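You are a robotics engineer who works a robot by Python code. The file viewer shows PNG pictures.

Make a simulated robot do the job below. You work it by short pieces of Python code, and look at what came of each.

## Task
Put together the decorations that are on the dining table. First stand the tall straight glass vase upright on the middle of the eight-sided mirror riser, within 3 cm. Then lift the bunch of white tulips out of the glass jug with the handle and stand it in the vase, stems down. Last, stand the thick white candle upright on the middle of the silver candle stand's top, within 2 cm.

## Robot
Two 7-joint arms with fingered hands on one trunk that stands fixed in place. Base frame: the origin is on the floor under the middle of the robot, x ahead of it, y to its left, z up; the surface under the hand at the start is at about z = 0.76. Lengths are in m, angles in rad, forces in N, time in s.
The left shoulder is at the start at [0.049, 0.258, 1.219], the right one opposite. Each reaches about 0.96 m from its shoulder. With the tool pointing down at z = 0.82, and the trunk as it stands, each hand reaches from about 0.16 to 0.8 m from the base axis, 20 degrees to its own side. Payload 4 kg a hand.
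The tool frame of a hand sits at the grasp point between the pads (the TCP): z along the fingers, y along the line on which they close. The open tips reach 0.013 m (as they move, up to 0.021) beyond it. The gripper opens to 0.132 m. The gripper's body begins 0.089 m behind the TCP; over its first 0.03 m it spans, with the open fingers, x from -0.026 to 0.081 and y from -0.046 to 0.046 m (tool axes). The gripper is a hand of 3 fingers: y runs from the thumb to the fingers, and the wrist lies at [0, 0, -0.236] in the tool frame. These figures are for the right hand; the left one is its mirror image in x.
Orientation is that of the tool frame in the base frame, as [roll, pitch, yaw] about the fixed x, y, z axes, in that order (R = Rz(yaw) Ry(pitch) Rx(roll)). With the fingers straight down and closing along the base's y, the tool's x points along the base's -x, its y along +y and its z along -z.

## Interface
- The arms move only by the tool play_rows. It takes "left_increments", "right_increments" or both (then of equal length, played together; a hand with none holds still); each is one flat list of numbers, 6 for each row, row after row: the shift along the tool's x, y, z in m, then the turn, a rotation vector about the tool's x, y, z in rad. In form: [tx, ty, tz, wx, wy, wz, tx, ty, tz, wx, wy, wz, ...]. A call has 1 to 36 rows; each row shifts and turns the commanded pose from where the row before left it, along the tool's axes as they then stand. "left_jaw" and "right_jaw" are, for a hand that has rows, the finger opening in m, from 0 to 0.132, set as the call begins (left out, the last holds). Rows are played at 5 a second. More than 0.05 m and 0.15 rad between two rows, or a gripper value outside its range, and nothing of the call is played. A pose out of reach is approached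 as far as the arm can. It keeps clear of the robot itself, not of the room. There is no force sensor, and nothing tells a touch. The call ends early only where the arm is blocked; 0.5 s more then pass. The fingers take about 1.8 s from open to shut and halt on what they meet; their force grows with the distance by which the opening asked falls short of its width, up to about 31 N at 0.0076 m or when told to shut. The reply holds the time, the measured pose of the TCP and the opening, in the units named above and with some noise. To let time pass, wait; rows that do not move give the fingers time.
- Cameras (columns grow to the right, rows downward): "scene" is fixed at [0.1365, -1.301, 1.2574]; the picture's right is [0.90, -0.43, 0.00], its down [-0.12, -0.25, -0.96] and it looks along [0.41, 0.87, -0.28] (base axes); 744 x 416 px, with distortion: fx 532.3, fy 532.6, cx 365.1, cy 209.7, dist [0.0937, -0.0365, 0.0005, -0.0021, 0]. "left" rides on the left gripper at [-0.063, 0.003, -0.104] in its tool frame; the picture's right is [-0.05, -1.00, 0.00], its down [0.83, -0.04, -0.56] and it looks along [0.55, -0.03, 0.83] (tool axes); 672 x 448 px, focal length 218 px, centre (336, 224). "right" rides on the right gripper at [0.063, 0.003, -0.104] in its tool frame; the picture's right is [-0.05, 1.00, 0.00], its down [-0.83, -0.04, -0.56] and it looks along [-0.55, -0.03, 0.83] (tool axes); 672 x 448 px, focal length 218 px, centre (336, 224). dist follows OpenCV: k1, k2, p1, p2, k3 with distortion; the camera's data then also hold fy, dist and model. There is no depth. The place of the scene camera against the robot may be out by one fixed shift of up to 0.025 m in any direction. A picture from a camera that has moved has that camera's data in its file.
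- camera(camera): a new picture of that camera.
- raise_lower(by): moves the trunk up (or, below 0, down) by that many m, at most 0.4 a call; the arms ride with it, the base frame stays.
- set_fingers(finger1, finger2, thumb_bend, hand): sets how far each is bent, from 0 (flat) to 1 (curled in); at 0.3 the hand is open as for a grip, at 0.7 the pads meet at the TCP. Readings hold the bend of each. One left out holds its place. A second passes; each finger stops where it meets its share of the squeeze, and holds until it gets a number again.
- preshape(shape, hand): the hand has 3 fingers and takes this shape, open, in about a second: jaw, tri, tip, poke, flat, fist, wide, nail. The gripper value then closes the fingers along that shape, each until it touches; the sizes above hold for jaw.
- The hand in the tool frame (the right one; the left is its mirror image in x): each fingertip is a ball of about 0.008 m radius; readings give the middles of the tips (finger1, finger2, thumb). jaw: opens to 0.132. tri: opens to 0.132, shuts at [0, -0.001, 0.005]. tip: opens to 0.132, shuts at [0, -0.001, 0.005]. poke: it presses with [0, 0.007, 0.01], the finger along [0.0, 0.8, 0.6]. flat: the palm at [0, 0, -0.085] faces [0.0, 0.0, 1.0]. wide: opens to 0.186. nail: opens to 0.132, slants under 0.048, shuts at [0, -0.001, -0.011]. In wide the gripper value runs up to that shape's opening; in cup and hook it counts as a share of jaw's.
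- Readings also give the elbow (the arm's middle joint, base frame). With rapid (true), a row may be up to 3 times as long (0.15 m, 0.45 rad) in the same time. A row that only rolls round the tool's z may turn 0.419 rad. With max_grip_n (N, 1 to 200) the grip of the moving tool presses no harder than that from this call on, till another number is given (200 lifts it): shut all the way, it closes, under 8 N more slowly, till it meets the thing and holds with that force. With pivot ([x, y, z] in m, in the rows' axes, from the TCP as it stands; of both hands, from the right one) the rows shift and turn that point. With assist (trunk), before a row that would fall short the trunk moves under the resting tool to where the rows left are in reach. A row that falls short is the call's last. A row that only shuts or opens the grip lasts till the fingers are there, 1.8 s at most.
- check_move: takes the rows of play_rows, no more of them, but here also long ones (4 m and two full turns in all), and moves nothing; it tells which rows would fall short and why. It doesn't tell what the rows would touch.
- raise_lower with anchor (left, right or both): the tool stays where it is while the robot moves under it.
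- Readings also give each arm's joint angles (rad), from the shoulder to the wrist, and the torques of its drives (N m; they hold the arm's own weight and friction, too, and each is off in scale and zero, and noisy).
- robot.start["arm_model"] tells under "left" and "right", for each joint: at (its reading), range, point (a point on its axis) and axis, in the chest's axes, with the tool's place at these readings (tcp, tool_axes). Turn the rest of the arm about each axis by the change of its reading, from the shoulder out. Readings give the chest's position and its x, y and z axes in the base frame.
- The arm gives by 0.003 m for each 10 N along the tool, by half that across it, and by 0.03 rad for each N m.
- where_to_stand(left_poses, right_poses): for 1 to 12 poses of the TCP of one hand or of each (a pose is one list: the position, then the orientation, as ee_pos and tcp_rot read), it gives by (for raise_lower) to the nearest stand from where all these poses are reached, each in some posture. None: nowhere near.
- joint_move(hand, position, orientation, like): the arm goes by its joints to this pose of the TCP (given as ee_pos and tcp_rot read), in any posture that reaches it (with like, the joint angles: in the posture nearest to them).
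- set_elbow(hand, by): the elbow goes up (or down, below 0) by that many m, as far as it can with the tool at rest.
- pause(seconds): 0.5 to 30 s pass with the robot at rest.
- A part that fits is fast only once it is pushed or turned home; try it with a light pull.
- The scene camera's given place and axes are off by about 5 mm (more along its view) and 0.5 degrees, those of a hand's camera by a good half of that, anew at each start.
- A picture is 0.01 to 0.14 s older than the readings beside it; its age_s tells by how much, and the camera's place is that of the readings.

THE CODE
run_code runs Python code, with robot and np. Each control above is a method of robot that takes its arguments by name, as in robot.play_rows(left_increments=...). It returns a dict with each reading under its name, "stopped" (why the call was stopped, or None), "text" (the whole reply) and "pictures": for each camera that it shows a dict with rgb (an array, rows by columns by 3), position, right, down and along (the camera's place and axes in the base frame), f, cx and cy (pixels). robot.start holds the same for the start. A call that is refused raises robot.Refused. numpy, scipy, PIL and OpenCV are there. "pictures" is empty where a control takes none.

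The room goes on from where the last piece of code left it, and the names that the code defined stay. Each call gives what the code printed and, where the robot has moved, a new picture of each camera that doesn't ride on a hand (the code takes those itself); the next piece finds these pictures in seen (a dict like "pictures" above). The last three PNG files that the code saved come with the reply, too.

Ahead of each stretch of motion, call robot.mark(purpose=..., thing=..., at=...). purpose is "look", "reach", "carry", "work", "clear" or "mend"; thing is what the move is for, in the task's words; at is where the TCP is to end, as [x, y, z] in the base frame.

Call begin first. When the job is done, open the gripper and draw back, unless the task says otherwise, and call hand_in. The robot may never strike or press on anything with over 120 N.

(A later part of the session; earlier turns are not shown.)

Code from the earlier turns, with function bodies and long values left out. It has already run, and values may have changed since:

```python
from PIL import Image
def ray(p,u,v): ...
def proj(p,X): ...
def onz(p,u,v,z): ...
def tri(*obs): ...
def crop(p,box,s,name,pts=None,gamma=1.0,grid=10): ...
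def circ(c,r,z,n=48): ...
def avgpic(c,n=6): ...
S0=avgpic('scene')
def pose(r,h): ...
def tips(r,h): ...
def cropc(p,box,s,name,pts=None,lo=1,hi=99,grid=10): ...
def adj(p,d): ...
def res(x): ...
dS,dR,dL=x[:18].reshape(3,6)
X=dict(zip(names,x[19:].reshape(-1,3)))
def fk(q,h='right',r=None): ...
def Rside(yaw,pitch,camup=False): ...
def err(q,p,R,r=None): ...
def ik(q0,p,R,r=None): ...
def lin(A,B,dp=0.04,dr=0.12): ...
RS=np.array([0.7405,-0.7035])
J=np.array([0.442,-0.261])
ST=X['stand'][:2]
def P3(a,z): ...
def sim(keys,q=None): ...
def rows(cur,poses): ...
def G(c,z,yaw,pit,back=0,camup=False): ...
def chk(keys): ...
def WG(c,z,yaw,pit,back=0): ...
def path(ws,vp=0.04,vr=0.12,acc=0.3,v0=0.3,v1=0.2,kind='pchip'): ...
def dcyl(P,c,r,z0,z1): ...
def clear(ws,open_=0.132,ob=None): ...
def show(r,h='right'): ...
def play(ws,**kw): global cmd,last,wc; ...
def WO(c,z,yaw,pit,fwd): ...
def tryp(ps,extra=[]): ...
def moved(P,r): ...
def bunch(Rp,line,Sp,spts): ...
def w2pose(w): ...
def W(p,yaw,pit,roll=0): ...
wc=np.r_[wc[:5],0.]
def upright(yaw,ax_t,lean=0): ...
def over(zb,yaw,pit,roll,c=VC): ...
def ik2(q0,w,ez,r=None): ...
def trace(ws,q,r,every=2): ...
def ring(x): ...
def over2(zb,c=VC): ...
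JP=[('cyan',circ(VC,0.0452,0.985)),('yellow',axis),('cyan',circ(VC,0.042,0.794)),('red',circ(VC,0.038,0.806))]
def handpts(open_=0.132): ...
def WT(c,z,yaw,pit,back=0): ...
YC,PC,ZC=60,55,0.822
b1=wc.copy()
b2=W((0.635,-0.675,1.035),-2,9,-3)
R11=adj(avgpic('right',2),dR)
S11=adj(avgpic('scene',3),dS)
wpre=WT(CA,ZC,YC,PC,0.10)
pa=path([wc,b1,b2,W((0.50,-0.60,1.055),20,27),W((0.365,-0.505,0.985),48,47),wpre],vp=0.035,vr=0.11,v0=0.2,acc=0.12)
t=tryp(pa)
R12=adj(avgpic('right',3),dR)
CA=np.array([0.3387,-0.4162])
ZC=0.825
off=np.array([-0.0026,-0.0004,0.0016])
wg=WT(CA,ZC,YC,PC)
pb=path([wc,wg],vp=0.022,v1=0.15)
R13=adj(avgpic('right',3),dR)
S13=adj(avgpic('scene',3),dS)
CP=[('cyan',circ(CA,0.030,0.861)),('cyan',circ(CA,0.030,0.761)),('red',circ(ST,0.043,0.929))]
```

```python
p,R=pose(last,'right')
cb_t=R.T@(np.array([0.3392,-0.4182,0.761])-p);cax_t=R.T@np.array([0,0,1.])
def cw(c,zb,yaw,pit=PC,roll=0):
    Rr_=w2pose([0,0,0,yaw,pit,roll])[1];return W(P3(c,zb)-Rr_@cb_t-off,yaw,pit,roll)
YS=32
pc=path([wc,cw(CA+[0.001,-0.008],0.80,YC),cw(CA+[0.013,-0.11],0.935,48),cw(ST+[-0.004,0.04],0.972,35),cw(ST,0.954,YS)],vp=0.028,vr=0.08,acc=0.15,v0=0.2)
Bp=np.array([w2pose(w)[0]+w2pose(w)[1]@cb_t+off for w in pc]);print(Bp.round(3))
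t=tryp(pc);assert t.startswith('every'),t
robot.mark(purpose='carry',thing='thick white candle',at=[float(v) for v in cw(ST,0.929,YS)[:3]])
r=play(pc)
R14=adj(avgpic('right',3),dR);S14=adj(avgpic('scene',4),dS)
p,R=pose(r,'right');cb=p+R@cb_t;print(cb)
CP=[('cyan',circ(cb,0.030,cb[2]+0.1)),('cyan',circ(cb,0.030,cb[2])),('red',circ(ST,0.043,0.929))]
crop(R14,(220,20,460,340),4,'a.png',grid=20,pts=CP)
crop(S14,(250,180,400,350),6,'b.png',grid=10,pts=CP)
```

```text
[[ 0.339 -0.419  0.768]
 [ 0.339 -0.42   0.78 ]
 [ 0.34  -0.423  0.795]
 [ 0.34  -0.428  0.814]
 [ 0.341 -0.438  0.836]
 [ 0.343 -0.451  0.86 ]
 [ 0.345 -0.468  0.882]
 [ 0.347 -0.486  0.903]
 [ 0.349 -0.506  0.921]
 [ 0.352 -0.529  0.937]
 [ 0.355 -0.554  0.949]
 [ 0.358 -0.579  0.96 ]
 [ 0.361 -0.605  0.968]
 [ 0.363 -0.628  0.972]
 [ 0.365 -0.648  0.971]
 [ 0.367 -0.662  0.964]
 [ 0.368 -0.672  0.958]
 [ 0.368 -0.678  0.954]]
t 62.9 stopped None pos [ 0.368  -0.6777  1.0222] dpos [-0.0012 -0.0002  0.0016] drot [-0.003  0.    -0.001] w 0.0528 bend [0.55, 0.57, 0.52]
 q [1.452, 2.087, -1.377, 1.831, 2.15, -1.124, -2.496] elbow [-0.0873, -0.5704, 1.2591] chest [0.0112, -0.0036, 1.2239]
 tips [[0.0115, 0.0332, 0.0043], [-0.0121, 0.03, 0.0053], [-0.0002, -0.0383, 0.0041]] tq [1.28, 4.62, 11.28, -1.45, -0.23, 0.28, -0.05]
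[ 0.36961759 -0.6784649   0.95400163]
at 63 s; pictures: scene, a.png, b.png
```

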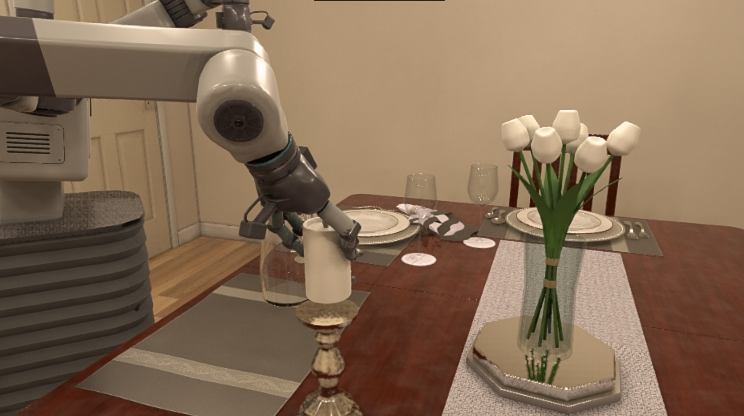

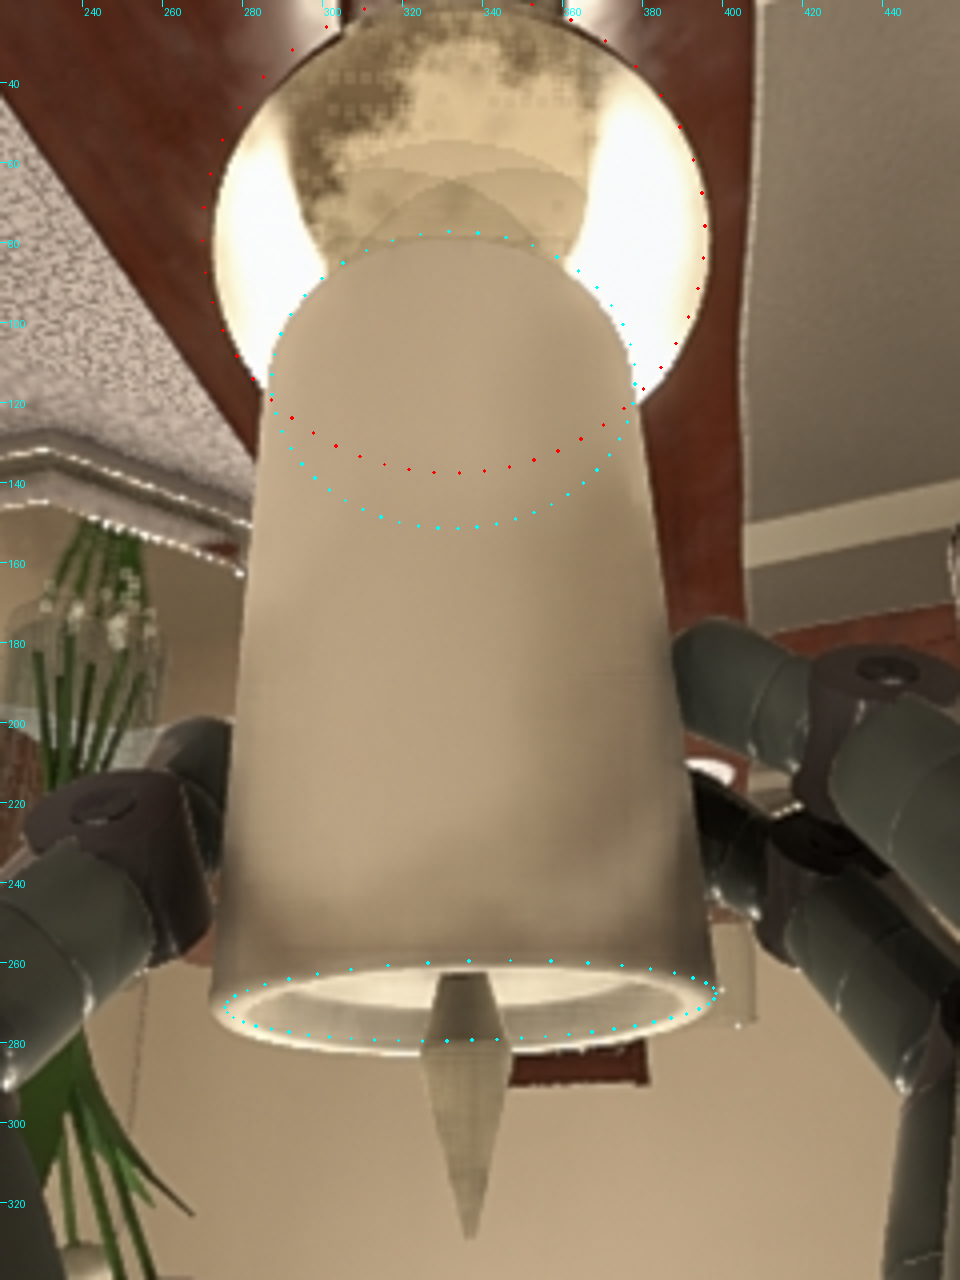

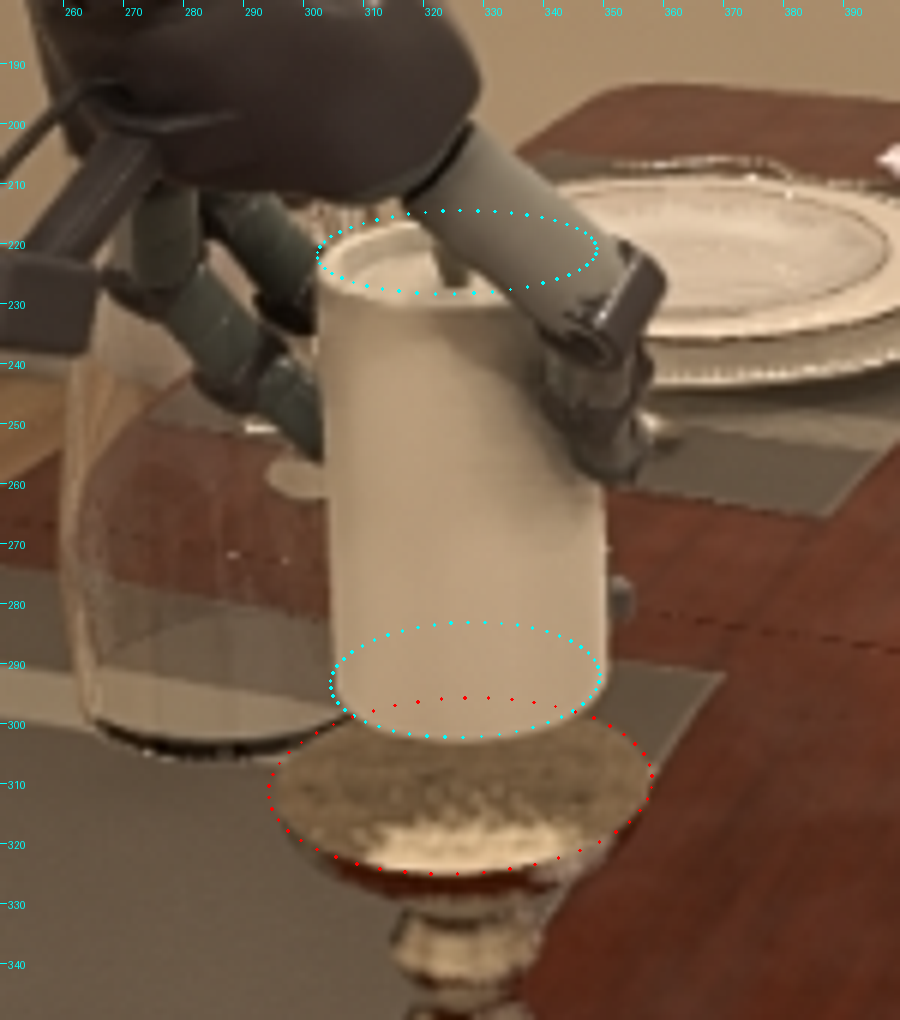

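```python
wd=wc.copy();wd[:3]+=[-0.0015,0.001,-0.0262]
pd=path([wc,wd],vp=0.007,acc=0.3,v0=0.5,v1=0.22)
r=play(pd)
R15=adj(avgpic('right',3),dR);S15=adj(avgpic('scene',4),dS)
CP=[('cyan',circ(ST,0.030,1.029)),('cyan',circ(ST,0.030,0.929)),('red',circ(ST,0.043,0.929))]
crop(R15,(220,20,460,340),4,'a.png',grid=20,pts=CP)
crop(S15,(250,200,400,416),5,'b.png',grid=10,pts=CP)
```

```text
t 64.4 stopped None pos [ 0.3662 -0.6757  0.9981] dpos [-0.0015  0.0008  0.0037] drot [-0.001 -0.002  0.002] w 0.0528 bend [0.55, 0.57, 0.52]
 q [1.445, 2.086, -1.433, 1.838, 2.152, -1.07, -2.525] elbow [-0.0845, -0.5689, 1.2557] chest [0.0112, -0.0032, 1.2239]
 tips [[0.0116, 0.032, 0.0056], [-0.0121, 0.03, 0.0053], [-0.0002, -0.0383, 0.0041]] tq [0.27, 4.47, 9.63, -1.43, -0.57, 0.08, -0.02]
at 64 s; pictures: scene, a.png, b.png
```

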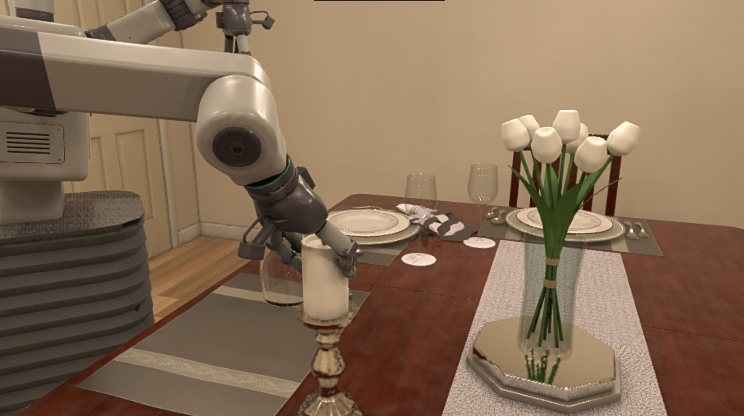

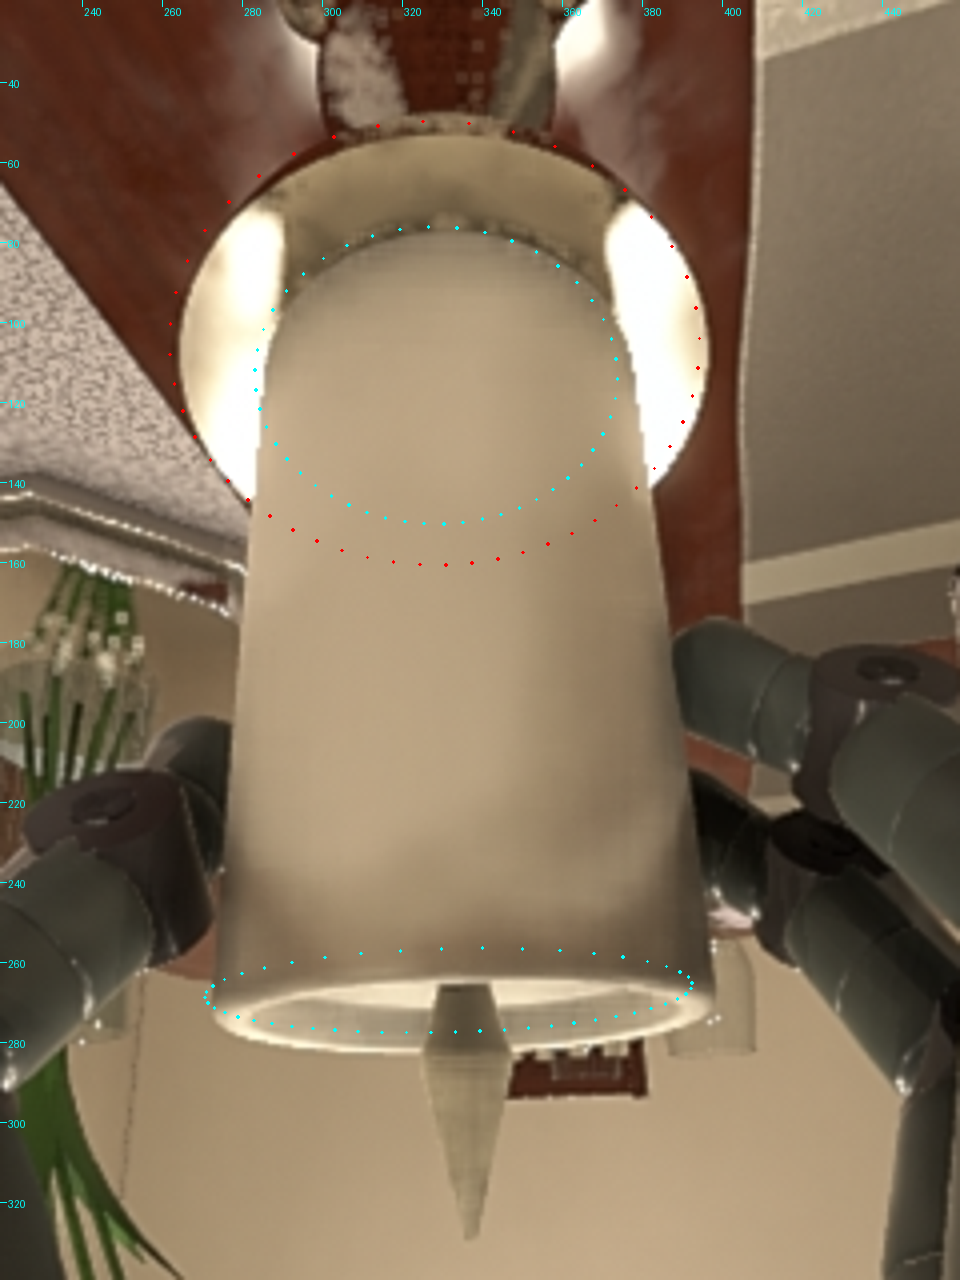

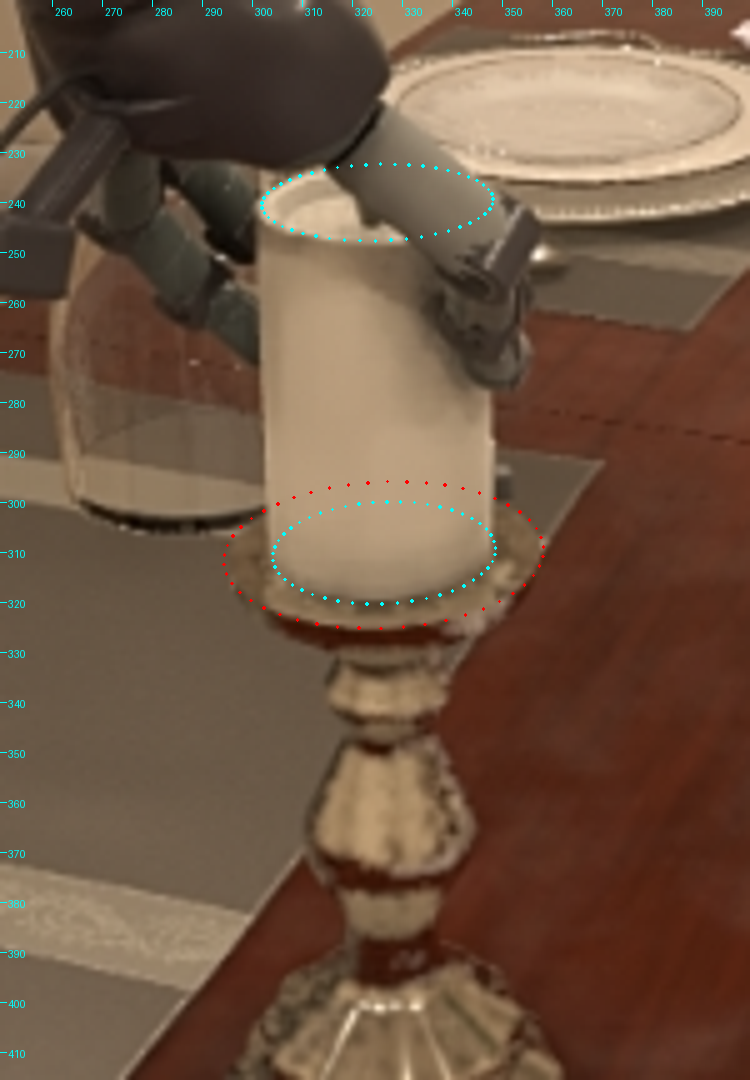

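```python
wk=wc.copy();wk[:3]-=0.14*w2pose(wc)[1][:,2]
pe=path([wc,wk],vp=0.028,acc=0.15,v0=0.2)
t=tryp(pe);assert t.startswith('every'),t
robot.mark(purpose='clear',thing='thick white candle',at=[float(v) for v in wk[:3]])
r=play([wc],right_jaw=0.132)
assert r['right_gripper_width']>0.125
r=play(pe)
R16=adj(avgpic('right',3),dR);S16=adj(avgpic('scene',6),dS)
FP=CP+[('cyan',circ(RS,0.042,0.794)),('lime',circ(RS,0.0452,0.985)),('red',np.array([X[f'r{i}'] for i in range(8)])),('yellow',circ(J,0.051,0.970))]
crop(R16,(0,0,672,448),2,'a.png',grid=50,pts=FP)
crop(S16,(230,90,680,416),3,'b.png',grid=20,pts=FP)
d=np.abs(S16['rgb'].astype(float)-S0['rgb'].astype(float)).mean(2)
Image.fromarray(np.clip(d*5,0,255).astype(np.uint8)).resize((1488,832)).save('c.png')
```

```text
t 66.2 stopped None pos [ 0.366  -0.6767  0.996 ] dpos [-0.0017 -0.0002  0.0016] drot [-0.001 -0.001 -0.001] w 0.1319 bend [0.3, 0.3, 0.3]
 q [1.445, 2.084, -1.433, 1.836, 2.152, -1.068, -2.525] elbow [-0.0845, -0.5689, 1.2557] chest [0.0112, -0.0035, 1.2239]
 tips [[0.0114, 0.074, 0.0052], [-0.012, 0.0744, 0.0047], [0.0007, -0.076, 0.0039]] tq [1.2, 4.29, 10.55, -0.93, -0.36, 0.3, -0.01]
t 68.6 stopped None pos [ 0.2996 -0.7184  1.1134] dpos [0.     0.0006 0.0043] drot [-0.002 -0.002 -0.002] w 0.1319 bend [0.3, 0.3, 0.29]
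 q [1.484, 2.192, -1.201, 1.726, 2.224, -1.405, -2.555] elbow [-0.1195, -0.5495, 1.267] chest [0.0107, -0.0034, 1.2239]
 tips [[0.0114, 0.074, 0.0052], [-0.0122, 0.0737, 0.0055], [0.0007, -0.076, 0.0039]] tq [-1.78, 3.22, 10.04, -1.49, -0.32, 0.14, -0.03]
at 69 s; pictures: scene, a.png, b.png, c.png
```

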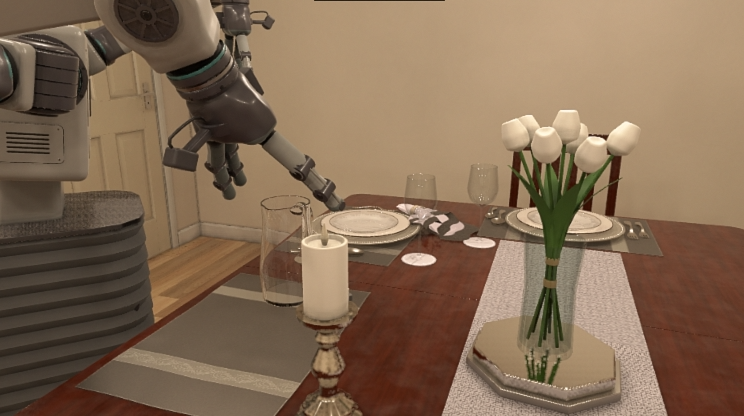

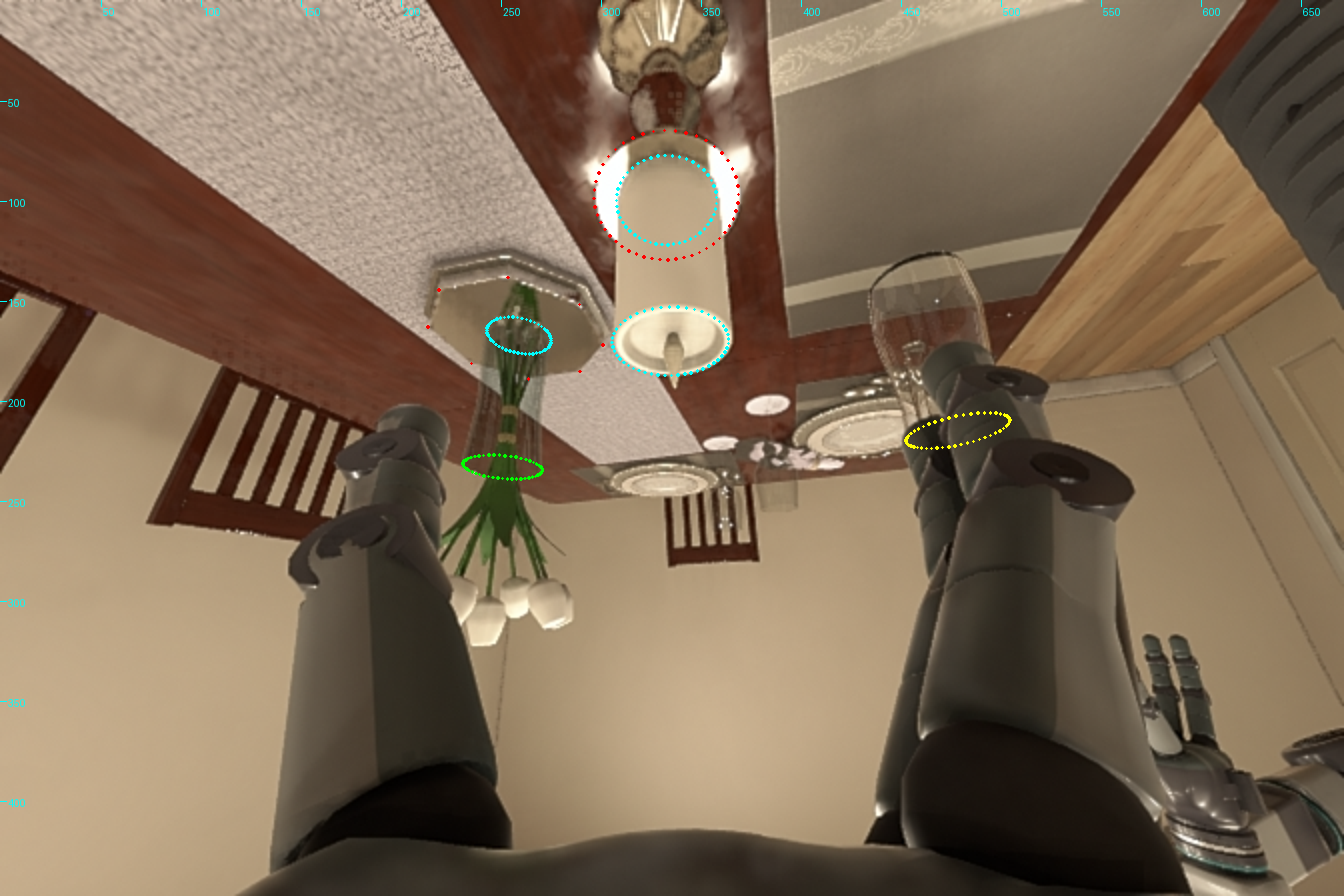

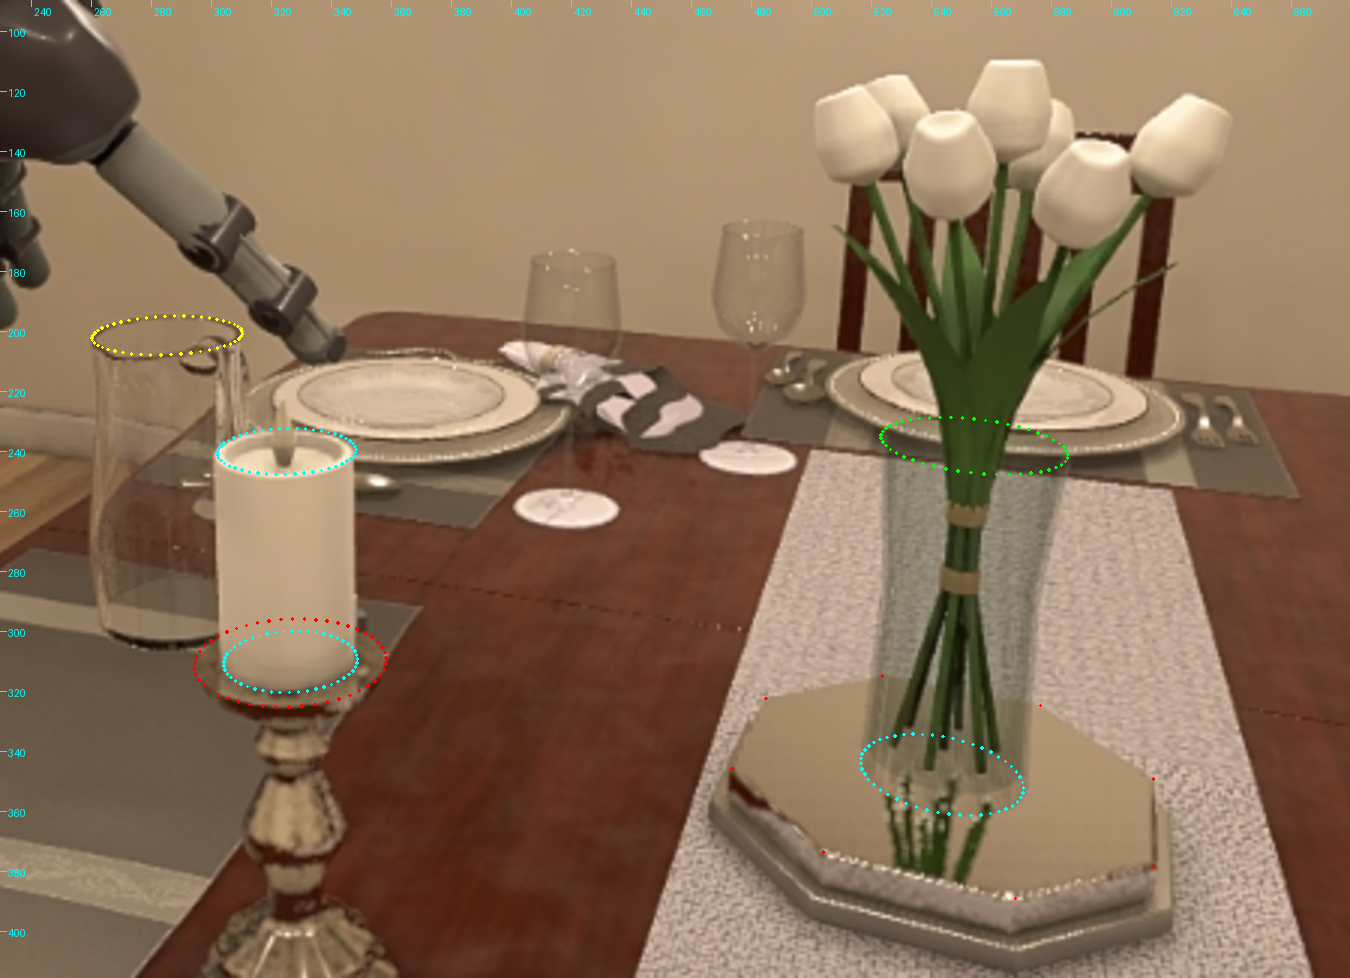

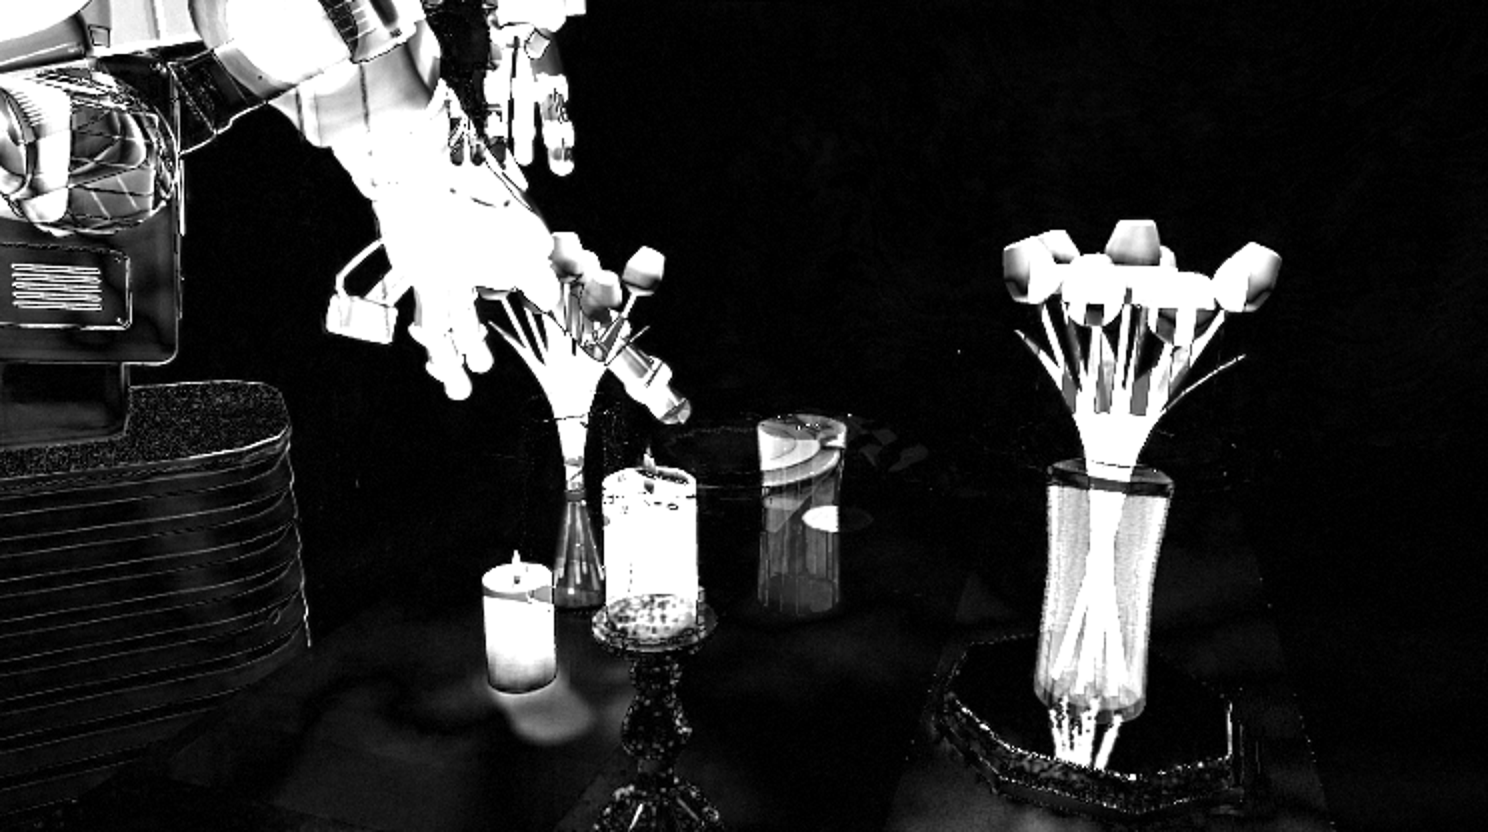

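Request:
hand_in()

```text
Handed in.
```

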